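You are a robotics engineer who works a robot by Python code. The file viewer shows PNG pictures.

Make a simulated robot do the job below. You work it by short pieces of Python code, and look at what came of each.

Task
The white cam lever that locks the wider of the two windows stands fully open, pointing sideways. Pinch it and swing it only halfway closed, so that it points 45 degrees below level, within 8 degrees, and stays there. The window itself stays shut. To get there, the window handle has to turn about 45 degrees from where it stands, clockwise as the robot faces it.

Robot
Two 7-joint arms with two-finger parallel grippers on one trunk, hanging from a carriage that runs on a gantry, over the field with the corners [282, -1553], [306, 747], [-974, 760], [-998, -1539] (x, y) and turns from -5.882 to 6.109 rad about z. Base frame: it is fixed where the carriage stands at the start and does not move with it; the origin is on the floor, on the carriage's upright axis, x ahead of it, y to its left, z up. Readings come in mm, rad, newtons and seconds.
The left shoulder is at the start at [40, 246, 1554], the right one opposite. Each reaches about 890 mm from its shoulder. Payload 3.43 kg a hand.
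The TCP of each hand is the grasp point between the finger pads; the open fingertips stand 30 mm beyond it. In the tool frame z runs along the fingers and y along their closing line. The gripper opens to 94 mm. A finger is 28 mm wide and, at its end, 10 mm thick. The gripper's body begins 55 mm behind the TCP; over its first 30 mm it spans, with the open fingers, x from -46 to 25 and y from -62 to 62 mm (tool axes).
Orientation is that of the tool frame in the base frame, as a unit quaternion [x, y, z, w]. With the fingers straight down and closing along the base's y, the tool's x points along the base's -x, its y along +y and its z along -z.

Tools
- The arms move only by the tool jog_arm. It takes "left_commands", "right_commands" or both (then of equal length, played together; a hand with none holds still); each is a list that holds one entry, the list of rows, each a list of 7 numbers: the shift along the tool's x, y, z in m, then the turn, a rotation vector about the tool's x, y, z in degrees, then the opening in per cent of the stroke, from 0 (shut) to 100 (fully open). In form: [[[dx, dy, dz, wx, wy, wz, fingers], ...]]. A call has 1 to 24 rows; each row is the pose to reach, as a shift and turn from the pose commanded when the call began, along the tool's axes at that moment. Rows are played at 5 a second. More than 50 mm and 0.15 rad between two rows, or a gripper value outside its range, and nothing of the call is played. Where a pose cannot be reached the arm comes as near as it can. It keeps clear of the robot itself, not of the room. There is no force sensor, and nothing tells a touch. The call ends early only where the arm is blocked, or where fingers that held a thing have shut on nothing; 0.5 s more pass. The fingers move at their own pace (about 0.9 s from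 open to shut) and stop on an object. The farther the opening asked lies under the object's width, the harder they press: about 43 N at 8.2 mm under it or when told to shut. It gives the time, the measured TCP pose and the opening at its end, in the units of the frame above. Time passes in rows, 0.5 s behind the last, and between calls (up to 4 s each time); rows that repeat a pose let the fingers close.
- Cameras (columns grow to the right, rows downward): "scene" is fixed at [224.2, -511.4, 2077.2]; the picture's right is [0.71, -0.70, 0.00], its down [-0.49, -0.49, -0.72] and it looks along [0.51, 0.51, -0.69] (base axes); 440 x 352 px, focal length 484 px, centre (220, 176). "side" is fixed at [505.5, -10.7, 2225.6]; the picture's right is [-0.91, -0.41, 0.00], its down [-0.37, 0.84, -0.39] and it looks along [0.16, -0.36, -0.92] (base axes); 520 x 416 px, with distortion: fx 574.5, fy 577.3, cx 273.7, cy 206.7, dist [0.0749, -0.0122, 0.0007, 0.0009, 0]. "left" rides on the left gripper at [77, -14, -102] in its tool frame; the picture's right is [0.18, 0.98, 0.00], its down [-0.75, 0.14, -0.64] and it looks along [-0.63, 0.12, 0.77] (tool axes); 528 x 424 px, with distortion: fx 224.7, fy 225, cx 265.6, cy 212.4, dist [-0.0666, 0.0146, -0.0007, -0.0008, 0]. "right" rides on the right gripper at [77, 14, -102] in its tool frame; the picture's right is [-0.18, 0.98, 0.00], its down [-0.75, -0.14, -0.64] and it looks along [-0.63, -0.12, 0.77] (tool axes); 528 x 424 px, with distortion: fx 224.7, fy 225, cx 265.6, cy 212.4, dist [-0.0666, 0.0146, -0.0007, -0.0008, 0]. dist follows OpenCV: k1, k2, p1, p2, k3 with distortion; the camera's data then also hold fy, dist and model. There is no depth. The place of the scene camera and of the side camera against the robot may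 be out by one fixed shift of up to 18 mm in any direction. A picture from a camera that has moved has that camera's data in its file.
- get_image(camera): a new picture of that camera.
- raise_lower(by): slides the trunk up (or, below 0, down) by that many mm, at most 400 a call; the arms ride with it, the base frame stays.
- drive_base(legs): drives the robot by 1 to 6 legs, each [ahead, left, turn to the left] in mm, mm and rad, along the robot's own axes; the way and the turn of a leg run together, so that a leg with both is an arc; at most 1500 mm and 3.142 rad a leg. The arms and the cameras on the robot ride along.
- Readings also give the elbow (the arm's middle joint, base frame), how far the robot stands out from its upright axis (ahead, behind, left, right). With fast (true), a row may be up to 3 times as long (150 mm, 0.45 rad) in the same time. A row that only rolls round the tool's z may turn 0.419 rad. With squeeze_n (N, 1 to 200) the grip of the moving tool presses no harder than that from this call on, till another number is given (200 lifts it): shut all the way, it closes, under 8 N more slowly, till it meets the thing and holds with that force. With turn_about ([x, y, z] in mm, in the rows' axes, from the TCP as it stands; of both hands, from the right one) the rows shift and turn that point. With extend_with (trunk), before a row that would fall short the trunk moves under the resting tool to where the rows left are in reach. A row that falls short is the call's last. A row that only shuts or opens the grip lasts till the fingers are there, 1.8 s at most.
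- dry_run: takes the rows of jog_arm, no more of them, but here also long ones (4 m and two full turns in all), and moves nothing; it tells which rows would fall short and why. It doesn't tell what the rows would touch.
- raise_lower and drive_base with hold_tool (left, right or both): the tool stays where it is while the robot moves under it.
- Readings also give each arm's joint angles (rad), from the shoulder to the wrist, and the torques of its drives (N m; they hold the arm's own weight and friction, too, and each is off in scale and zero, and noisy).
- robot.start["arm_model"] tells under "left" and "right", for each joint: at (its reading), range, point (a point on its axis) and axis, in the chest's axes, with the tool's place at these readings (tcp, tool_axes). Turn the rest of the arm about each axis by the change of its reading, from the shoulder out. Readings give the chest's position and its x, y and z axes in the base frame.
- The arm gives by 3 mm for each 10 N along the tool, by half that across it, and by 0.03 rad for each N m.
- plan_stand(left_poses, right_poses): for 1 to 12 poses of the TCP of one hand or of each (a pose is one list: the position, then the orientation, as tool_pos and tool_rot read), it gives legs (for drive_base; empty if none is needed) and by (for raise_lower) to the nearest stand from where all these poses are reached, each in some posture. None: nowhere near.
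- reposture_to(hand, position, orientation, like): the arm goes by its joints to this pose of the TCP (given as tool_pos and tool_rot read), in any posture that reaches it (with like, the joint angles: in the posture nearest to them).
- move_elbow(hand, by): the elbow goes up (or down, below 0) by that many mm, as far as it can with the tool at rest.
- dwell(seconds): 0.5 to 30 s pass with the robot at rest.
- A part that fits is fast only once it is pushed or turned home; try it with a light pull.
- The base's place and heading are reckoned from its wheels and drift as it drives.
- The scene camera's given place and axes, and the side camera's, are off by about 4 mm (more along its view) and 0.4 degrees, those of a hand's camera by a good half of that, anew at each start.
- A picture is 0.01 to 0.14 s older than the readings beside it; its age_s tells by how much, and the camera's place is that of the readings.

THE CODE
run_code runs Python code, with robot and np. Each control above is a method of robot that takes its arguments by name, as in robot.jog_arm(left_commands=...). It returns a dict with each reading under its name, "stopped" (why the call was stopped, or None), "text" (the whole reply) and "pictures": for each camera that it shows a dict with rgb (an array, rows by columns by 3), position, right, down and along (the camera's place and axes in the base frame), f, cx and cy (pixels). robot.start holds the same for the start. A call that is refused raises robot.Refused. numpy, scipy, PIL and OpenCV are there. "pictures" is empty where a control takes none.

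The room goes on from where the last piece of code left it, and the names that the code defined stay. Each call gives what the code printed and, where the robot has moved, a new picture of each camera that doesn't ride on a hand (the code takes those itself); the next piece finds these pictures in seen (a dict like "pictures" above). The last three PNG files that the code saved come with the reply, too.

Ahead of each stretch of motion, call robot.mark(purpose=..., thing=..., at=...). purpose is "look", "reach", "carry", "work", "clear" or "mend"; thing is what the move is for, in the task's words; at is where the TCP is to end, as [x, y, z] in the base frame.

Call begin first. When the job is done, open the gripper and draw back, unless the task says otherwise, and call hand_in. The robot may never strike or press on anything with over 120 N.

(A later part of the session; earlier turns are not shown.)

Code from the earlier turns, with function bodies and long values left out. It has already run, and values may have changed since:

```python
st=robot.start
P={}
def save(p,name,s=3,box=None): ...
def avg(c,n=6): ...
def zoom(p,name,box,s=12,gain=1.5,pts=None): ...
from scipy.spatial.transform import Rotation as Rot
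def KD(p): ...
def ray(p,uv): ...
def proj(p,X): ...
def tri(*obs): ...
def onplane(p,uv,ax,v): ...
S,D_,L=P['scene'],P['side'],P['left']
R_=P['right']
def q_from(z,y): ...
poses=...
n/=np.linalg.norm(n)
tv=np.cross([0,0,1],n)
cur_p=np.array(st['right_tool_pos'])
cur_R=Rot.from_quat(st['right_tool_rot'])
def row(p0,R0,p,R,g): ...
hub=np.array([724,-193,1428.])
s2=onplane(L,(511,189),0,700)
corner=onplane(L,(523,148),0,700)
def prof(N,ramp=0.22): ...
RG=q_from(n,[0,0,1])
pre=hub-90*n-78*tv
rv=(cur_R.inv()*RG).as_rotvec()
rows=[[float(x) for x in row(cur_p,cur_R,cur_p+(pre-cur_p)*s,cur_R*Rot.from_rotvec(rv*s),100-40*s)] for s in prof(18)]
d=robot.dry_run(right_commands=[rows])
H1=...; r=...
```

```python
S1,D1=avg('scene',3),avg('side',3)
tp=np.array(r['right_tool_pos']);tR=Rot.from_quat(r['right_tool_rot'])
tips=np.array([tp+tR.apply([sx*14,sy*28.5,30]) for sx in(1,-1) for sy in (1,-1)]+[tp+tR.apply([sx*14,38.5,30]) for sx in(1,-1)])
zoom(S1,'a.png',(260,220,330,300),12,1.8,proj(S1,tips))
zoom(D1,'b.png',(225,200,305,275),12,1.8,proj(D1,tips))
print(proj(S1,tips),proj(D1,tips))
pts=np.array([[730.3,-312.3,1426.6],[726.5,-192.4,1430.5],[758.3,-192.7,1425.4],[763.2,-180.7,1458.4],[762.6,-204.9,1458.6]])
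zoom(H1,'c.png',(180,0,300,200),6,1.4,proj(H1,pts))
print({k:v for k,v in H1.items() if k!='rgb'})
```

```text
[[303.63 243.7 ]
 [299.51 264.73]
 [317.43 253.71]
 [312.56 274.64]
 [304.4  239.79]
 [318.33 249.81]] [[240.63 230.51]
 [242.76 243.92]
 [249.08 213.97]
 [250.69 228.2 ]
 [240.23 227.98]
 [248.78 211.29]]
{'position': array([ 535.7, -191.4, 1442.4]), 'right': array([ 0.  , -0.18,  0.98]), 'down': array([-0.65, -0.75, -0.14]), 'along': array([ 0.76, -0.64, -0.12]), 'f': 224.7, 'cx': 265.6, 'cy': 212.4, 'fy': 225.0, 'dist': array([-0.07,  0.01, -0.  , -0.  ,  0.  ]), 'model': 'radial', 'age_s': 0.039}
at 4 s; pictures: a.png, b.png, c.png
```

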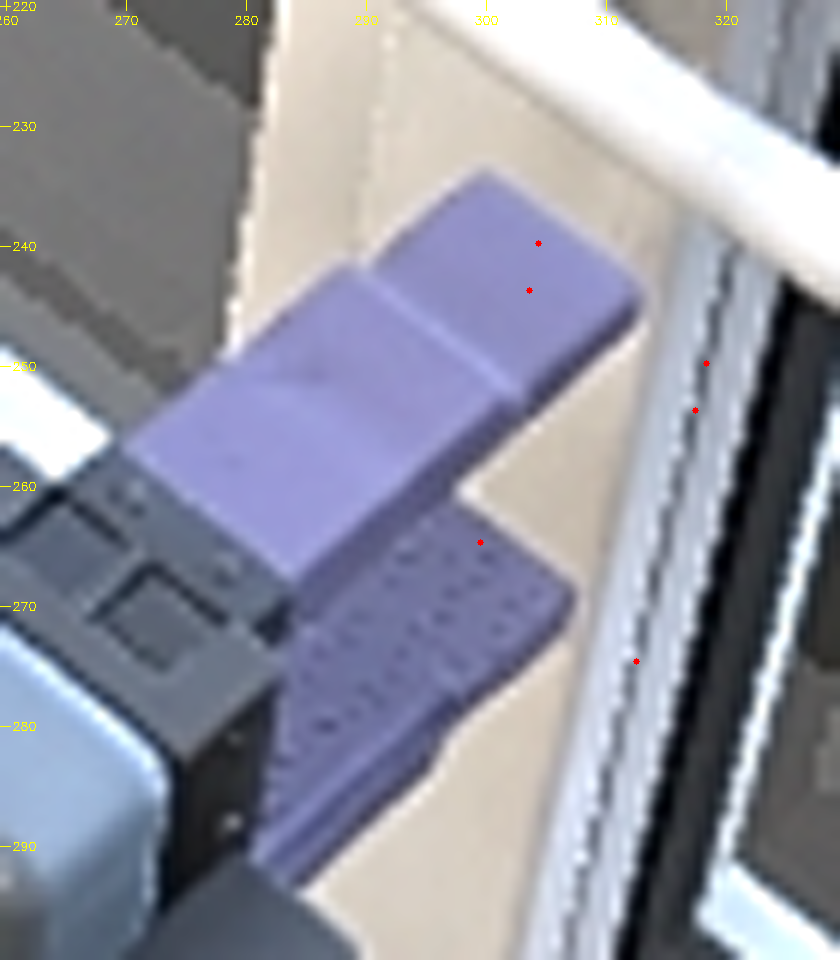

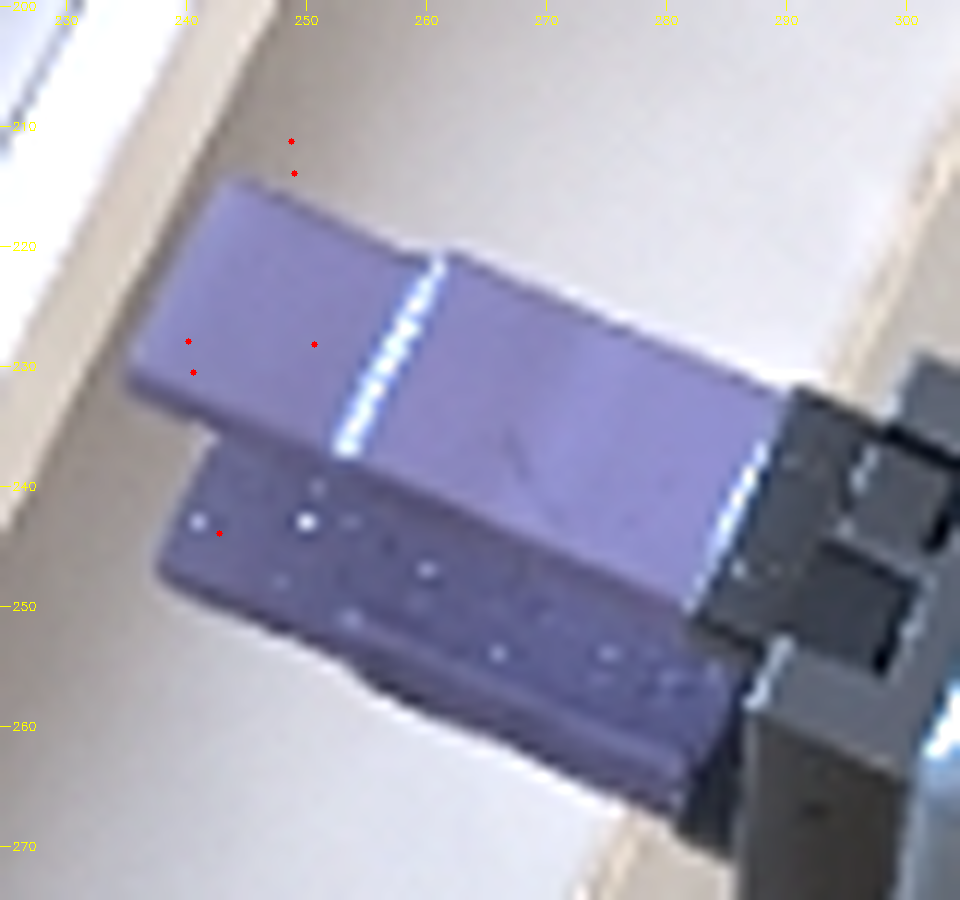

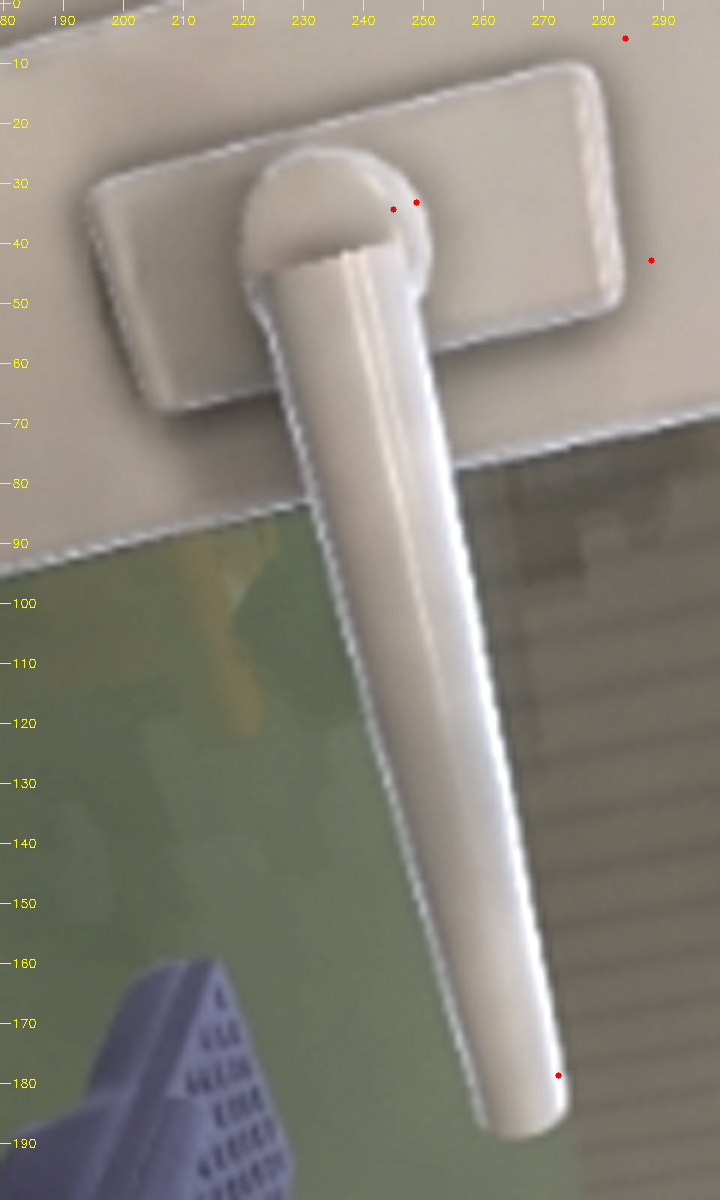

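```python
def shifted(p,X,off):
    q=dict(p); uv=proj(p,X)[0]+off; o,d=ray(p,uv); v=X-o; q['position']=o+(v-d*(v@d)); return q
Xf=tips.mean(0)
Sc=shifted(S1,Xf,np.array([-4.8,-6.2]));Dc=shifted(D1,Xf,np.array([-5.2,2.5]))
print(Sc['position']-S1['position'],Dc['position']-D1['position'])
ob={'tip':((350.3,252.6),(218.8,189),(266.5,184)),
'root':((293.5,214),(184.5,258.5),(234.5,41.5)),
'neck':((304,207),(165.5,250.5),(236.5,41)),
'TL':((303,189.5),(154.5,249.5),(275.5,11.5)),
'TR':((313.5,196.5),(163,234.5),(280,49))}
for k,(a,b,c) in ob.items():
    X,e=tri((Sc,a),(Dc,b)); print(k,X,e,proj(H1,X),c,tri((Sc,a),(Dc,b),(H1,c)),onplane(H1,c,0,X[0]))
for uv in [(194,31),(278,9),(284,50),(204.5,69)]: print(onplane(H1,uv,0,763))
for uv in [(232,86),(255.5,82),(246,140),(266,136),(259,184),(274,181),(220,43),(248,38)]: print(onplane(H1,uv,0,720))
```

```text
[ -0.87 -11.38  -5.15] [-5.47 -6.31  0.88]
tip [ 728.45 -322.55 1420.25] [0.31 0.31] [[268.23 188.99]] (266.5, 184) (array([ 730.18, -321.12, 1418.95]), array([1.1 , 2.36, 3.22])) [ 728.45 -316.18 1419.6 ]
root [ 725.19 -201.85 1423.04] [0.68 0.68] [[241.51  51.8 ]] (234.5, 41.5) (array([ 726.64, -199.31, 1420.14]), array([1.98, 3.04, 4.25])) [ 725.19 -195.06 1419.79]
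neck [ 757.26 -202.19 1417.78] [0.13 0.13] [[238.72  50.34]] (236.5, 41) (array([ 757.74, -199.85, 1417.35]), array([1.9 , 2.48, 4.19])) [ 757.26 -195.66 1417.63]
TL [ 762.29 -190.1  1450.8 ] [0.59 0.59] [[275.93  23.08]] (275.5, 11.5) (array([ 762.25, -187.57, 1451.2 ]), array([2.82, 2.16, 4.66])) [ 762.29 -182.93 1451.62]
TR [ 761.64 -214.53 1451.25] [0.29 0.29] [[281.1   58.12]] (280, 49) (array([ 762.16, -212.16, 1451.03]), array([2.2 , 2.33, 4.26])) [ 761.64 -207.87 1451.3 ]
[ 763.   -182.43 1384.99]
[ 763.   -181.75 1453.79]
[ 763.   -209.27 1454.56]
[ 763.   -210.02 1384.09]
[ 720.   -221.07 1411.35]
[ 720.   -221.74 1428.98]
[ 720.   -263.68 1411.61]
[ 720.   -263.4  1428.97]
[ 720.   -309.36 1413.42]
[ 720.   -308.65 1428.35]
[ 720.   -193.87 1410.63]
[ 720.   -194.79 1429.73]
at 4 s; pictures: none, as the robot has not moved
```

```python
print(r['right_tool_pos'],r['right_tool_rot'],pre,RG.as_quat().round(4).tolist())
print(tR.inv().apply(H1['position']-tp),[tR.inv().apply(H1[k]).round(4).tolist() for k in('right','down','along')])
print(proj(H1,tips))
zoom(H1,'a.png',(170,125,370,265),6,2.0,proj(H1,tips))
tips0=np.array([cur_p+cur_R.apply([sx*14,sy*47,30]) for sx in(1,-1) for sy in (1,-1)])
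zoom(P['right'],'b.png',(150,120,390,265),5,2.0,proj(P['right'],tips0))
lp=np.array(st['left_tool_pos'])
tipsl=np.array([lp+cur_R.apply([sx*14,sy*47.2,30]) for sx in(1,-1) for sy in (1,-1)])
zoom(P['left'],'c.png',(150,120,390,265),5,2.0,proj(P['left'],tipsl))
print(proj(L,[[728,-322.5,1420],[728,-316,1420]]))
```

```text
[636.4, -270.5, 1427.4] [0.504, 0.498, 0.496, 0.501] [ 633.19 -270.06 1428.  ] [0.5026, 0.4974, 0.4974, 0.5026]
[  78.     14.42 -101.64] [[-0.184, 0.9829, -0.0017], [-0.7541, -0.1423, -0.6411], [-0.6304, -0.1167, 0.7675]]
[[306.14 151.4 ]
 [218.81 166.47]
 [309.06 188.14]
 [230.75 200.19]
 [322.16 148.75]
 [323.35 185.97]]
[[ 77.54 201.24]
 [ 80.64 201.69]]
at 4 s; pictures: a.png, b.png, c.png
```

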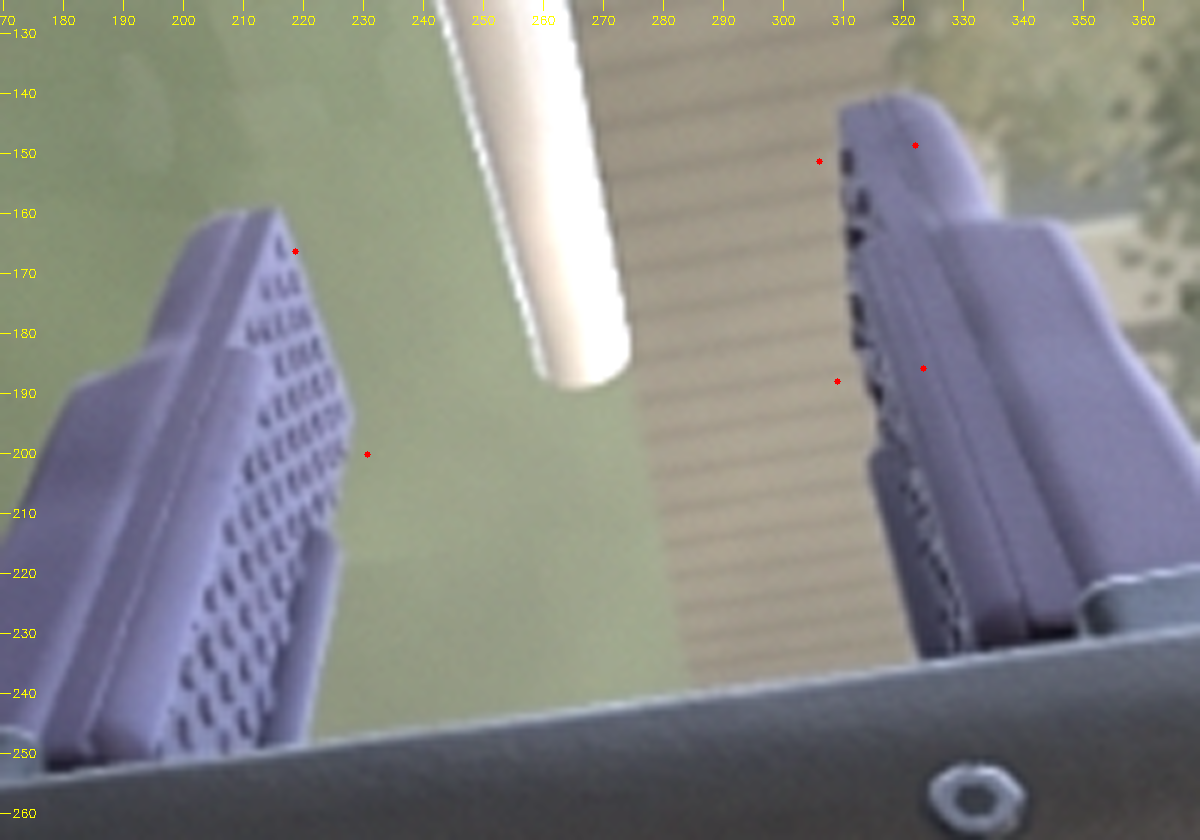

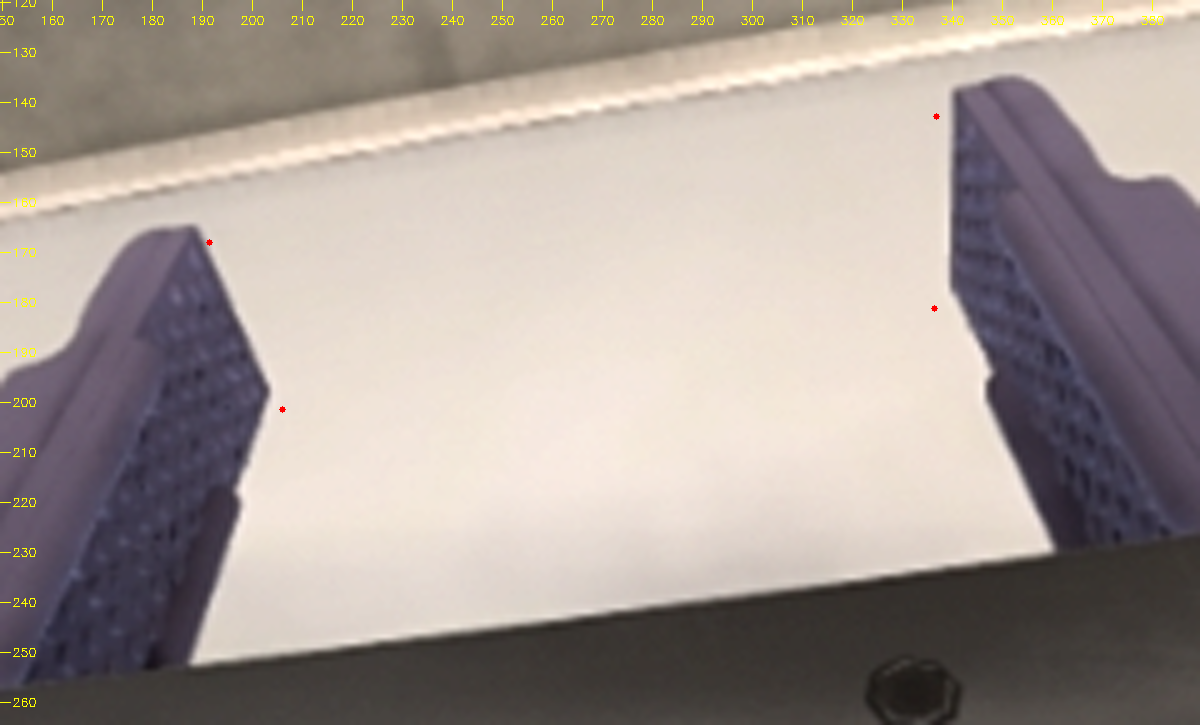

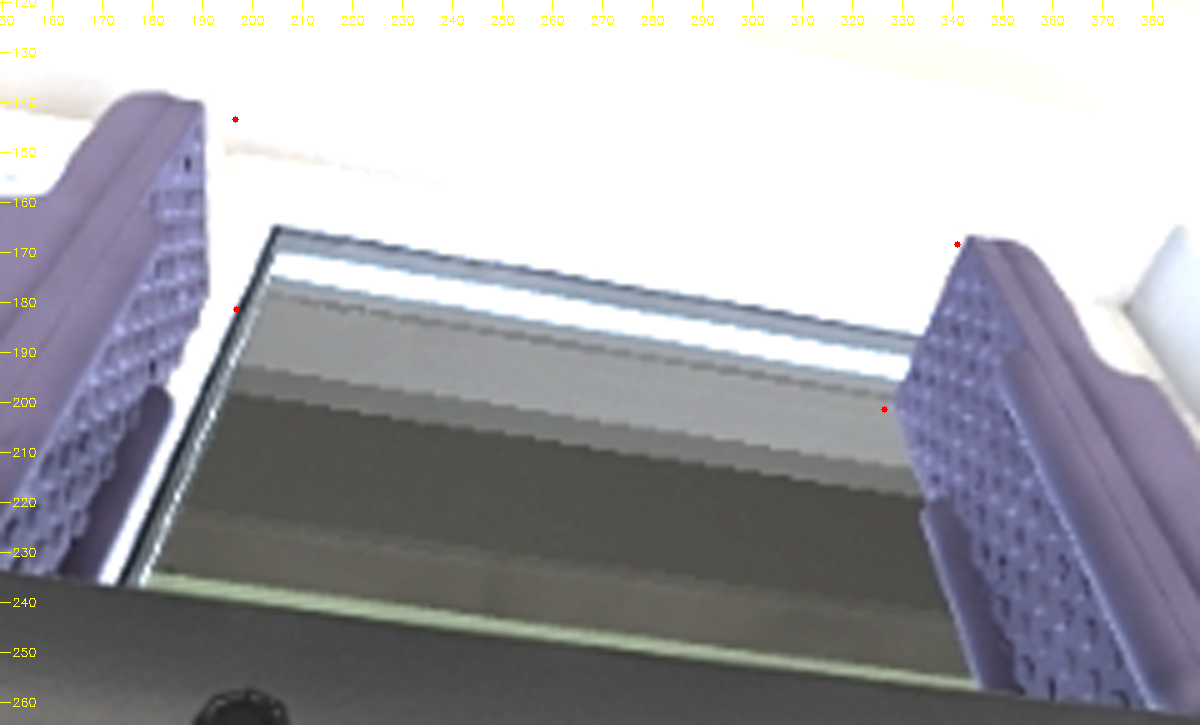

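```python
hub=np.array([725,-198.5,1420.]); G=hub-78*tv-1*n
robot.mark(purpose='reach',thing='white cam lever of the wider window',at=[float(x) for x in G])
dl=RG.inv().apply(G-tp)/1000
rows=[]
for s in prof(7,0.4):
    s2_=min(1,s*1.4)
    rows.append([float(dl[0]*s2_),float(dl[1]*s2_),float(dl[2]*s),0,0,0,float(60-15*s)])
rows.append(rows[-1][:6]+[0])
r=robot.jog_arm(right_commands=[rows],squeeze_n=30);print(r['text'])
H2=avg('right',3);save(H2,'a.png',2.5)
```

```text
t: 7.8
left_tool_pos: [462.0, 33.7, 1681.1]
left_tool_rot: [0.0, 1.0, 0.0, -0.001]
left_width: 94.4
left_joint angles: [2.779, -0.194, -2.48, 1.183, -1.365, 1.492, 2.457]
left_joint torques: [14.99, 8.0, 0.58, -8.84, -0.19, 0.11, -0.1]
left_elbow: [181.9, 163.5, 1852.3]
right_tool_pos: [718.0, -277.1, 1418.1]
right_tool_rot: [0.504, 0.5, 0.497, 0.499]
right_width: 16.9
right_joint angles: [0.469, 0.426, -0.321, 1.703, 0.127, -0.564, 2.021]
right_joint torques: [23.59, 2.63, 6.56, 10.03, 1.74, 1.7, -0.08]
right_elbow: [207.7, -379.1, 1286.3]
right joints allow a turn about the tool's z of: [1.571, -6.283]
trunk travel left (down, up): [-707.0, 74.0]
robot x, y, heading: [-1.8, -2.5, -0.0]
stands out: [749.0, 94.0, 313.0, 453.0]
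chest position: [-1.3, -0.8, 1553.2]
chest axes: [[1.0, -0.0002, -0.0012], [0.0002, 1.0, 0.0], [0.0012, 0.0, 1.0]]
at 8 s; pictures: scene, side, a.png
```

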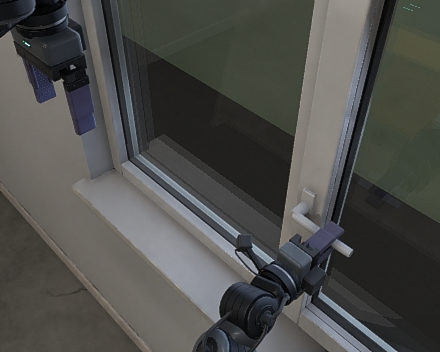

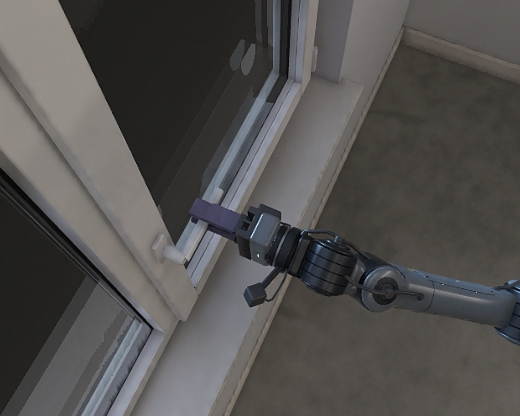

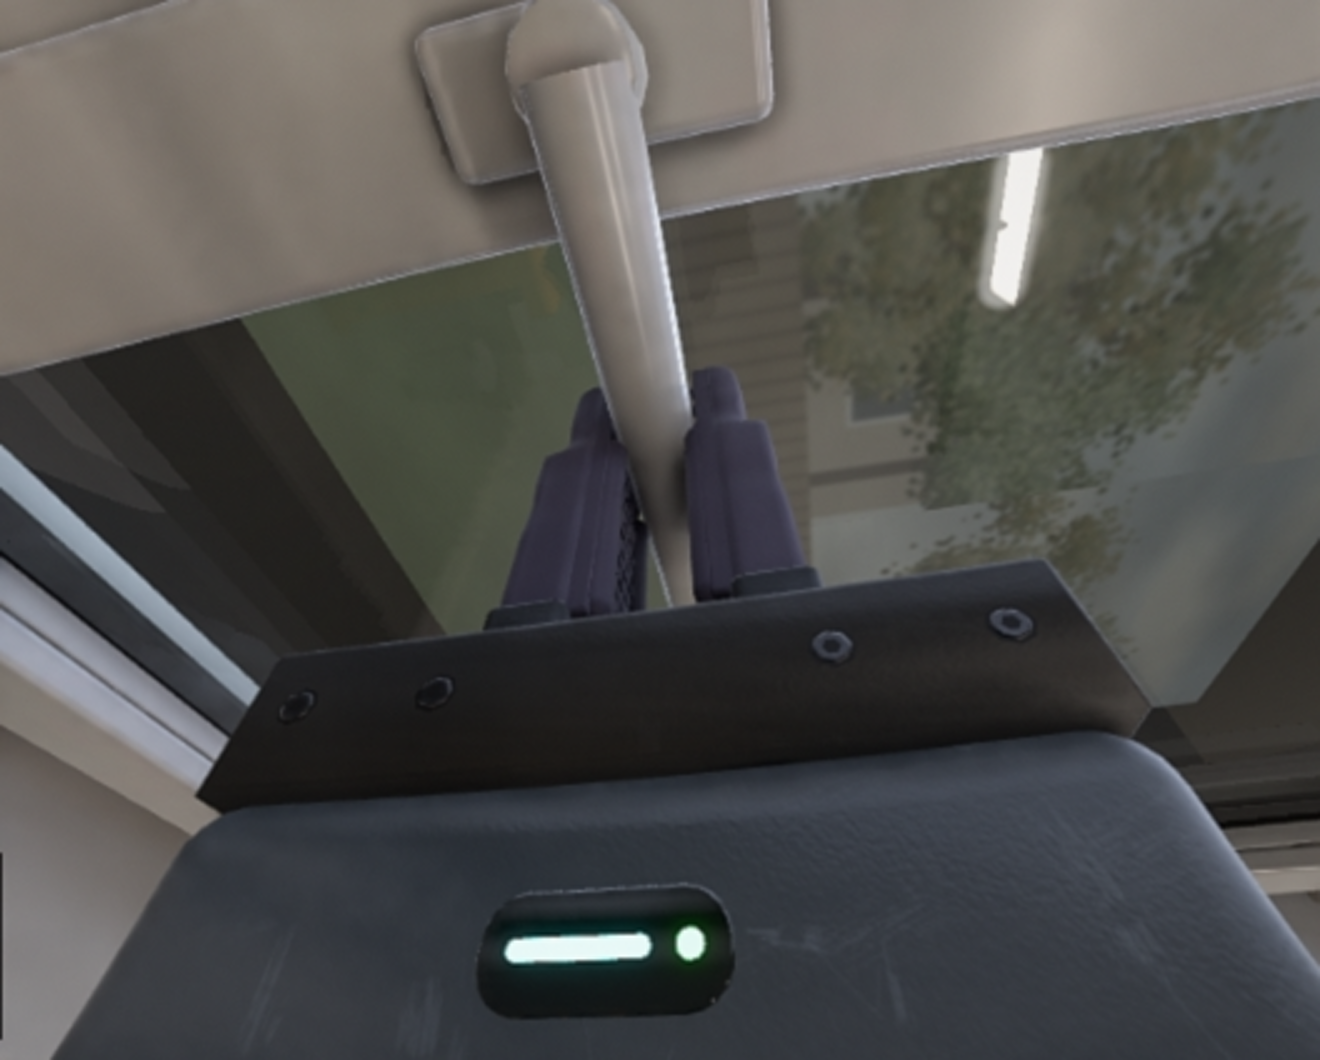

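```python
tp2=np.array(r['right_tool_pos']);tR2=Rot.from_quat(r['right_tool_rot'])
hb=onplane(H2,(228.5,28.5),0,725);print(hb,tR2.inv().apply(hb-tp2))
T=Rot.from_rotvec(np.radians(45)*n)
robot.mark(purpose='work',thing='white cam lever of the wider window',at=[float(x) for x in hub+T.apply(tp2-hub)])
rows=[[0,0,0,0,0,float(45.5*s),0] for s in prof(12,0.3)]
r=robot.jog_arm(right_commands=[rows],turn_about=[78.5,0,5]);print(r['text'])
H3=avg('right',3);save(H3,'a.png',2.5)
S3,D3=avg('scene',3),avg('side',3)
zoom(S3,'b.png',(250,175,370,300),8,1.5)
```

```text
[ 725.   -195.24 1419.02] [81.9   0.81  6.5 ]
t: 10.5
left_tool_pos: [464.1, 33.9, 1682.3]
left_tool_rot: [0.0, 1.0, -0.001, 0.0]
left_width: 94.4
left_joint angles: [2.775, -0.19, -2.473, 1.185, -1.37, 1.485, 2.459]
left_joint torques: [15.14, 7.74, 0.92, -9.34, -0.15, 0.11, -0.17]
left_elbow: [180.2, 164.7, 1854.4]
right_tool_pos: [719.4, -263.3, 1379.4]
right_tool_rot: [0.646, 0.264, 0.655, 0.291]
right_width: 23.3
right_joint angles: [0.368, 0.166, -0.145, 1.649, 0.122, -0.421, 2.492]
right_joint torques: [4.45, -6.49, -7.84, -2.51, -4.91, -2.83, 0.96]
right_elbow: [194.4, -297.0, 1251.5]
right joints allow a turn about the tool's z of: [0.873, -6.283]
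trunk travel left (down, up): [-707.0, 74.0]
robot x, y, heading: [-1.8, -2.6, -0.0]
stands out: [750.0, 94.0, 312.0, 361.0]
chest position: [0.8, -0.5, 1554.6]
chest axes: [[1.0, -0.0004, 0.0008], [0.0004, 1.0, -0.0022], [-0.0008, 0.0022, 1.0]]
at 10 s; pictures: scene, side, a.png, b.png
```

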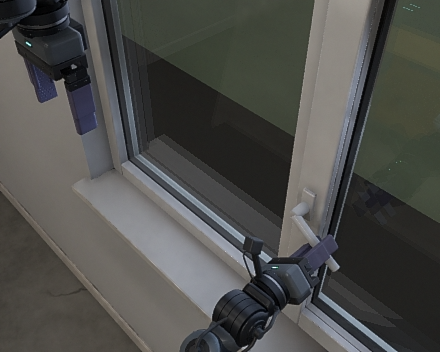

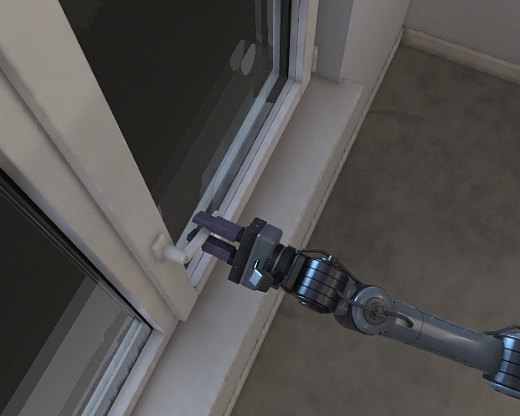

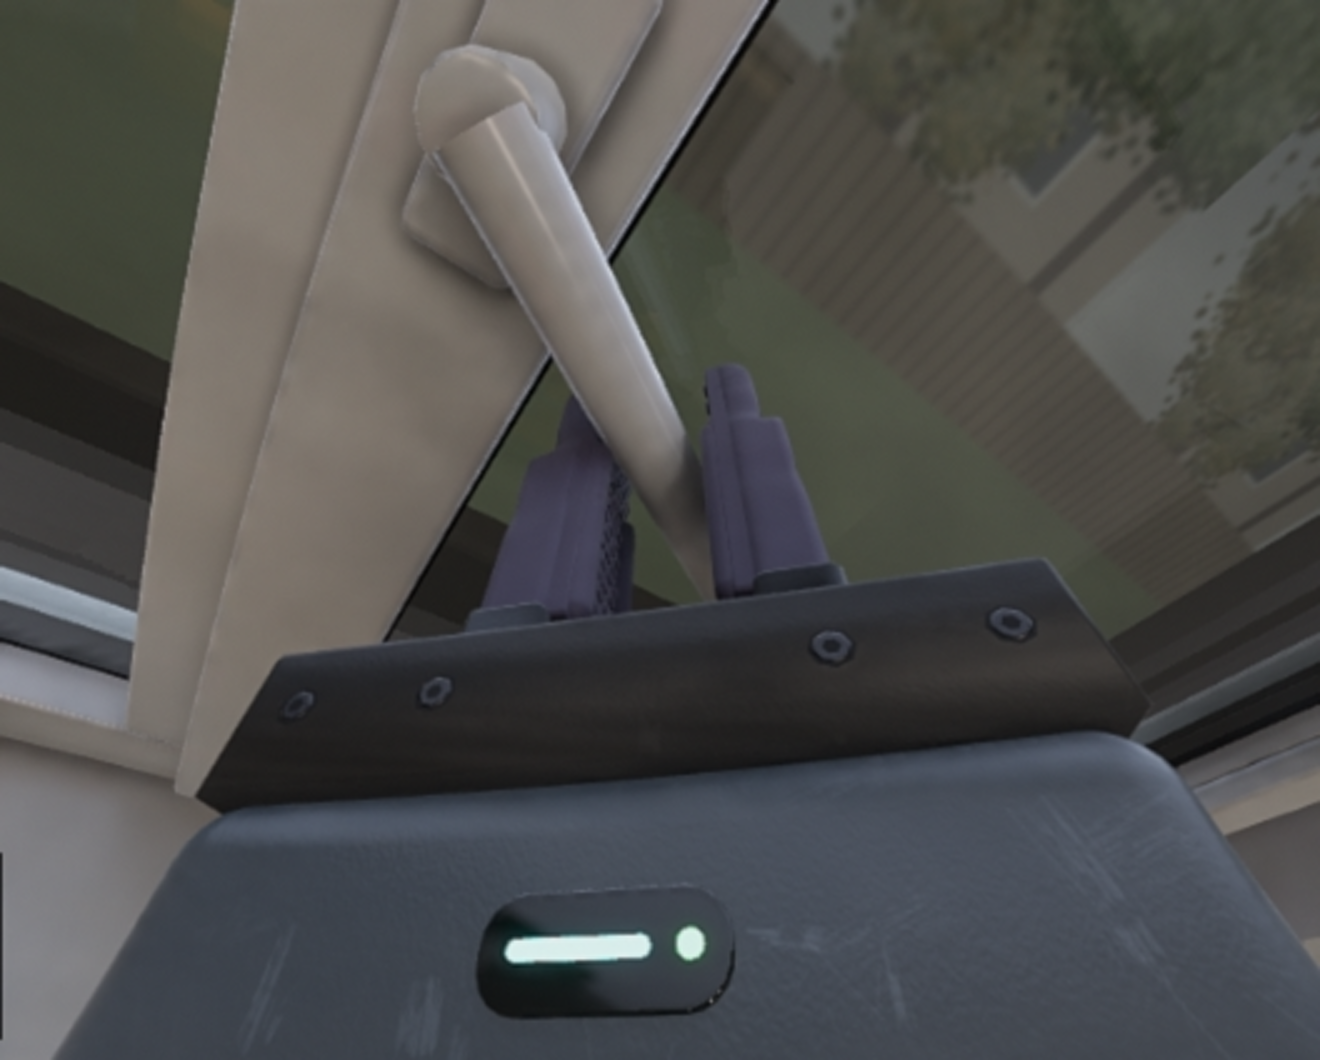

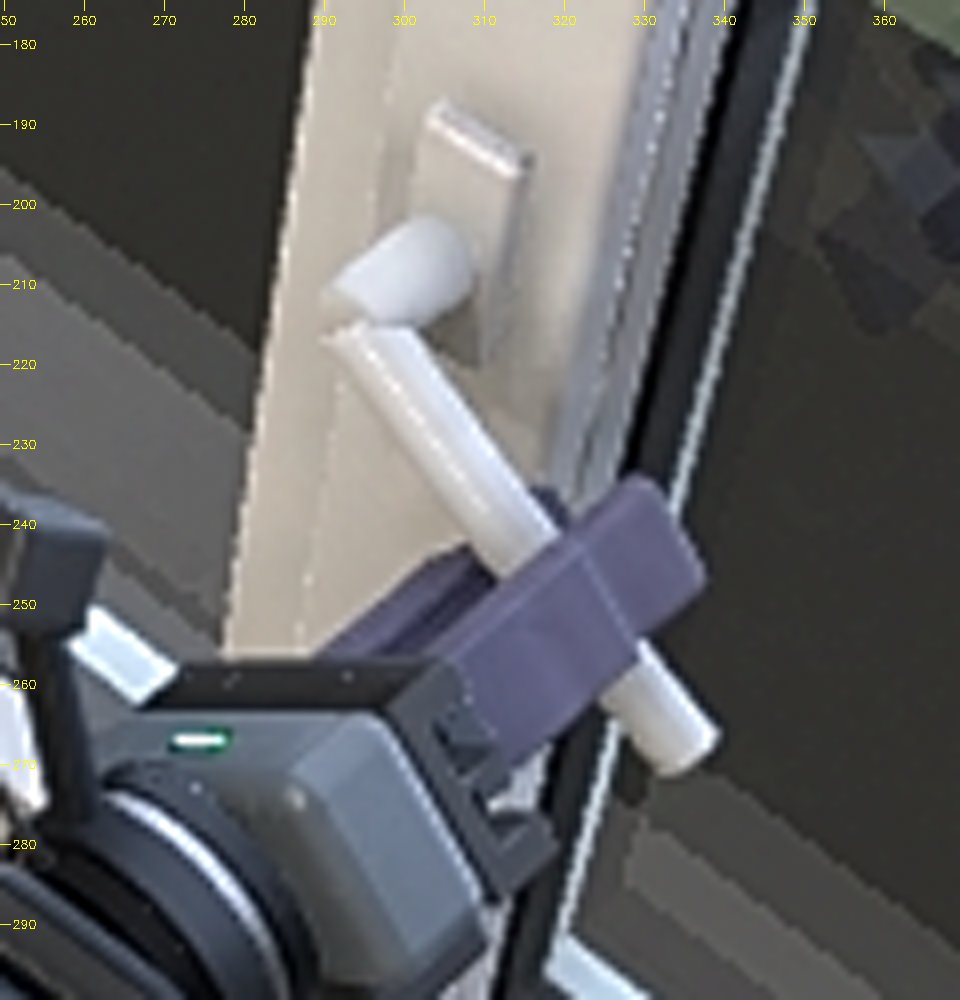

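```python
def ang(a,b): d=b-a; return np.degrees(np.arctan2(-d[2],-d[1])),np.hypot(d[1],d[2])
hs=np.array([725,-202,1420.])
print('scene',ang(hs,onplane(Sc,(336.3,268.3),0,728.5)),'start',ang(hs,onplane(Sc,(350.3,252.6),0,728.5)))
a=onplane(H3,(483/2.5,127/2.5),0,722);b=onplane(H3,(645/2.5,437/2.5),0,722);print('hand',a,b,ang(a,b))
am=st['arm_model']['right']
def fk(q):
    R=Rot.identity();t=np.zeros(3);ps=[];ax=[];Ts=[]
    for i in range(7):
        p=R.apply(am['point'][i])+t;a=R.apply(am['axis'][i]);ps.append(p);ax.append(a)
        Q=Rot.from_rotvec(a*(q[i]-am['at'][i]));R=Q*R;t=Q.apply(t-p)+p;Ts.append((R,t))
    tcp=R.apply(am['tcp'])+t
    J=np.array([np.r_[np.cross(a,(tcp-p)/1000),a] for p,a in zip(ps,ax)]).T
    return tcp,J,np.array(ps),np.array(ax)
data=[([0.26,0.763,-0.665,1.651,-1.349,-0.796,1.943],[11.65,6.96,5.95,5.11,0.02,-0.08,0.01]),
([0.271,0.501,-0.295,2.016,0.213,-0.681,1.993],[14.51,4.71,5.63,7.37,0.85,0.69,0.07]),
([0.469,0.426,-0.321,1.703,0.127,-0.564,2.021],[23.59,2.63,6.56,10.03,1.74,1.7,-0.08])]
def Y(q):
    tcp,J,ps,ax=fk(q);cols=[]
    for c,k in [(ps[3],3),(ps[5],5),(tcp,7)]:
        cols.append([np.cross(ax[i],(c-ps[i])/1000)[2]*9.81 if i<k else 0 for i in range(7)])
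    return np.array(cols).T
m=np.linalg.lstsq(np.vstack([Y(q) for q,_ in data[:2]]),np.hstack([t for _,t in data[:2]]),rcond=None)[0];print(m)
def wrench(q,t):
    tcp,J,_,_=fk(q);res=np.array(t)-Y(q)@m
    w=np.linalg.lstsq(J[:4].T*np.array([1,1,1,1,3,3,5])[:,None],res*np.array([1,1,1,1,3,3,5]),rcond=None)[0];return w,res
for q,t in data+[(r['right_joint angles'],r['right_joint torques'])]: print(wrench(q,t))
df=np.abs(S3['rgb'].astype(int)-S['rgb']).clip(0,63)*4;save(df.astype(np.uint8),'a.png',2)
df=np.abs(D3['rgb'].astype(int)-D_['rgb']).clip(0,63)*4;save(df.astype(np.uint8),'b.png',2)
```

```text
scene (np.float64(30.31536935585246), np.float64(120.54400907724782)) start (np.float64(0.11704171432715092), np.float64(120.27150093767473))
hand [ 722.   -199.68 1422.57] [ 722.   -251.91 1390.98] (np.float64(31.158231852033033), np.float64(61.03812258199781))
[2.88 2.42 0.28]
(array([ 0.51,  0.38, -0.41, -0.15]), array([ 0.64, -0.26, -0.27, -0.44,  0.02, -0.08,  0.01]))
(array([1.94, 0.82, 0.17, 0.05]), array([ 0.12, -0.06, -0.12, -0.23, -0.17,  0.21,  0.07]))
(array([ 7.67,  1.39,  6.49, -0.01]), array([ 5.36, -1.35,  0.86,  1.93,  0.64,  1.22, -0.08]))
(array([ 13.21,  17.42, -22.11,   0.91]), array([-13.24,  -8.1 , -10.15, -11.88,  -5.3 ,  -3.35,   0.96]))
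at 10 s; pictures: a.png, b.png
```

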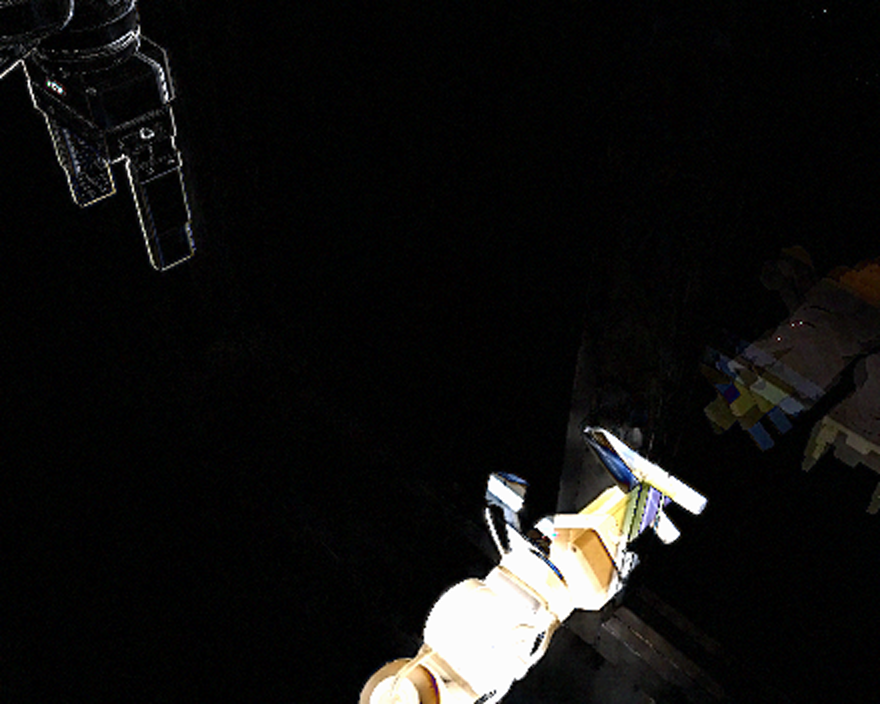

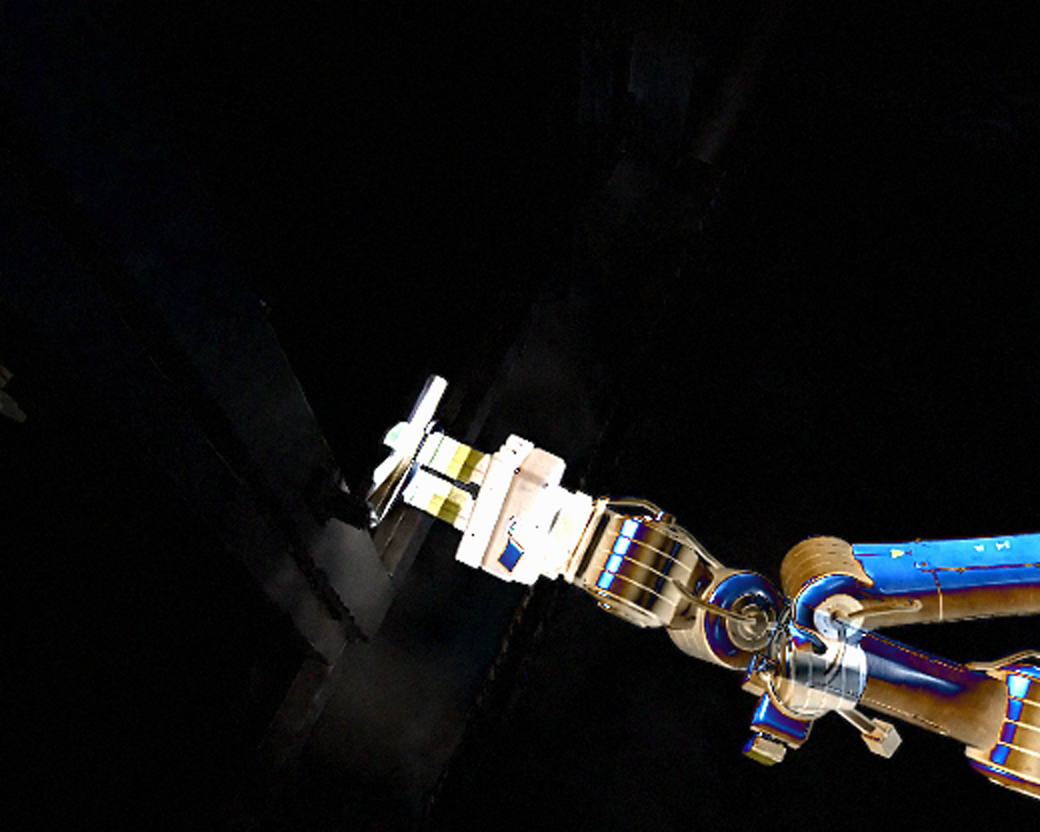

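```python
robot.mark(purpose='work',thing='white cam lever of the wider window',at=[float(x) for x in hub+T.apply(tp2-hub)])
rows=[]
for s in prof(6,0.35):
    d=np.radians(15*s);rows.append([float(.0785*(1-np.cos(d))),float(-.0785*np.sin(d)),0,0,0,float(6*s),0])
r=robot.jog_arm(right_commands=[rows],squeeze_n=200);print(r['text'])
print(wrench(r['right_joint angles'],r['right_joint torques']))
H4=avg('right',3);save(H4,'a.png',2.5)
S4,D4=avg('scene',3),avg('side',3)
arc=np.array([[728.5,hs[1]-120.4*np.cos(np.radians(a)),hs[2]-120.4*np.sin(np.radians(a))] for a in (30,37,45,53)])
zoom(S4,'b.png',(250,175,370,300),8,1.5,proj(Sc,arc))
```

```text
t: 12.2
left_tool_pos: [463.6, 33.7, 1682.1]
left_tool_rot: [0.0, 1.0, -0.002, 0.0]
left_width: 94.4
left_joint angles: [2.775, -0.19, -2.475, 1.185, -1.368, 1.487, 2.459]
left_joint torques: [14.81, 7.26, 1.02, -8.78, -0.18, 0.09, -0.16]
left_elbow: [180.2, 164.7, 1854.4]
right_tool_pos: [719.1, -252.6, 1364.6]
right_tool_rot: [0.66, 0.227, 0.669, 0.256]
right_width: 18.7
right_joint angles: [0.354, 0.108, -0.131, 1.623, 0.131, -0.384, 2.545]
right_joint torques: [9.43, -10.34, -12.05, 0.84, -6.6, -1.65, 0.77]
right_elbow: [187.0, -278.7, 1249.5]
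right joints allow a turn about the tool's z of: [0.698, -6.283]
trunk travel left (down, up): [-707.0, 74.0]
robot x, y, heading: [-1.8, -2.6, -0.0]
stands out: [750.0, 94.0, 311.0, 340.0]
chest position: [-0.3, -2.2, 1555.0]
chest axes: [[1.0, -0.0003, 0.0], [0.0003, 1.0, -0.0029], [0.0, 0.0029, 1.0]]
(array([ 14.83,  25.07, -15.48,   0.74]), array([ -8.19, -11.14, -13.66,  -8.73,  -6.84,  -2.18,   0.77]))
at 12 s; pictures: scene, side, a.png, b.png
```

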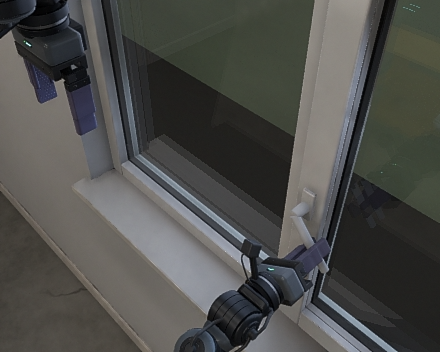

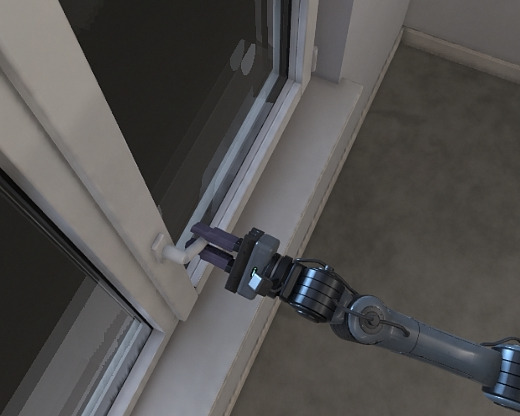

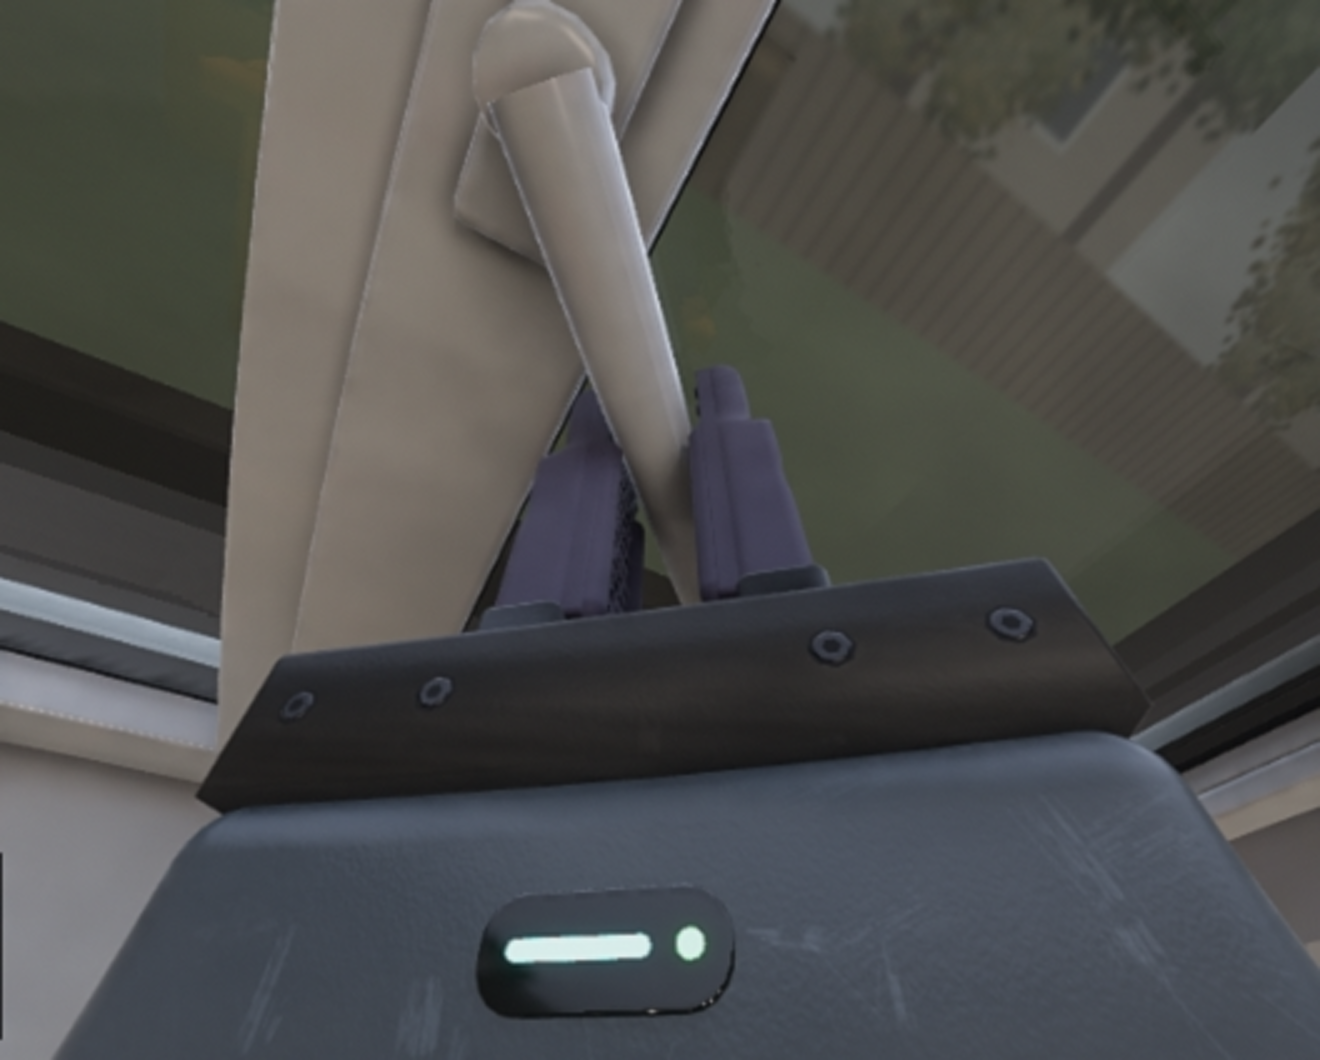

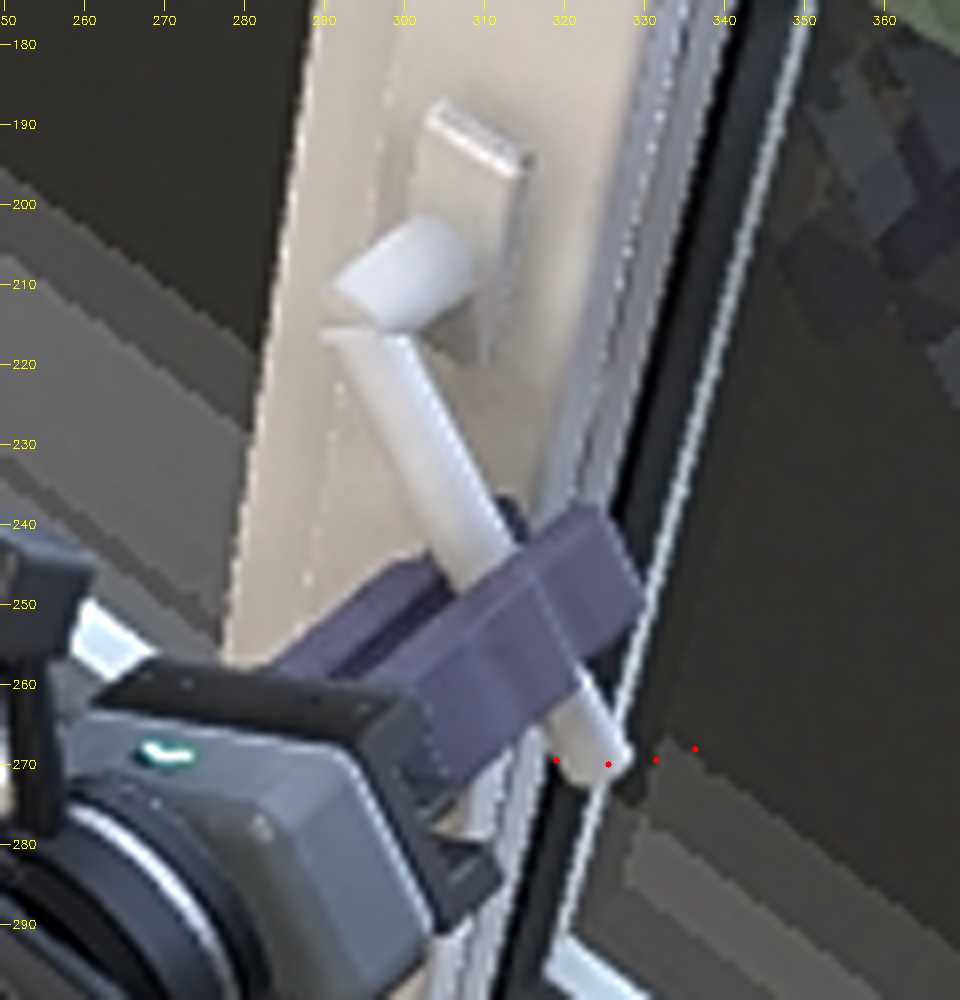

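```python
tp4=np.array(r['right_tool_pos'])
robot.mark(purpose='clear',thing='white cam lever of the wider window',at=[float(x) for x in tp4-140*n])
rows=[[.0015*s,.020*s,0,0,0,-5*s,g] for s,g in [(.3,25),(.75,38),(1,50)]]
rows.append(rows[-1][:6]+[65])
for s in prof(7,0.35): rows.append([.0015,.020,float(-.14*s),0,0,-5,float(65+35*s)])
r=robot.jog_arm(right_commands=[rows]);print(r['text'])
H5=avg('right',3);save(H5,'a.png',2.5)
S5,D5=avg('scene',3),avg('side',3)
zoom(S5,'b.png',(250,175,370,300),8,1.5,proj(Sc,arc))
d1=(np.abs(S5['rgb'].astype(int)-S['rgb']).clip(0,63)*4).astype(np.uint8);d2=(np.abs(D5['rgb'].astype(int)-D_['rgb']).clip(0,63)*4).astype(np.uint8)
save(np.hstack([np.pad(d1,((0,64),(0,0),(0,0))),d2]),'c.png',1.5)
```

```text
t: 15.1
left_tool_pos: [461.9, 34.9, 1682.5]
left_tool_rot: [0.0, 1.0, 0.0, 0.0]
left_width: 94.4
left_joint angles: [2.777, -0.192, -2.478, 1.183, -1.367, 1.492, 2.457]
left_joint torques: [15.36, 7.38, 0.99, -9.39, -0.19, 0.07, -0.15]
left_elbow: [178.0, 162.9, 1853.1]
right_tool_pos: [581.6, -250.5, 1363.9]
right_tool_rot: [0.658, 0.257, 0.656, 0.265]
right_width: 91.5
right_joint angles: [-0.019, 0.202, -0.131, 2.112, 0.168, -0.517, 2.501]
right_joint torques: [10.35, 1.58, 2.24, 9.01, 0.18, 0.77, 0.02]
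right_elbow: [63.1, -311.2, 1222.0]
right joints allow a turn about the tool's z of: [0.698, -6.109]
trunk travel left (down, up): [-707.0, 74.0]
robot x, y, heading: [-1.8, -2.5, -0.0]
stands out: [612.0, 94.0, 313.0, 372.0]
chest position: [-1.0, 0.6, 1553.9]
chest axes: [[1.0, 0.0, 0.0001], [0.0, 1.0, 0.0001], [-0.0001, -0.0001, 1.0]]
at 15 s; pictures: scene, side, a.png, b.png, c.png
```

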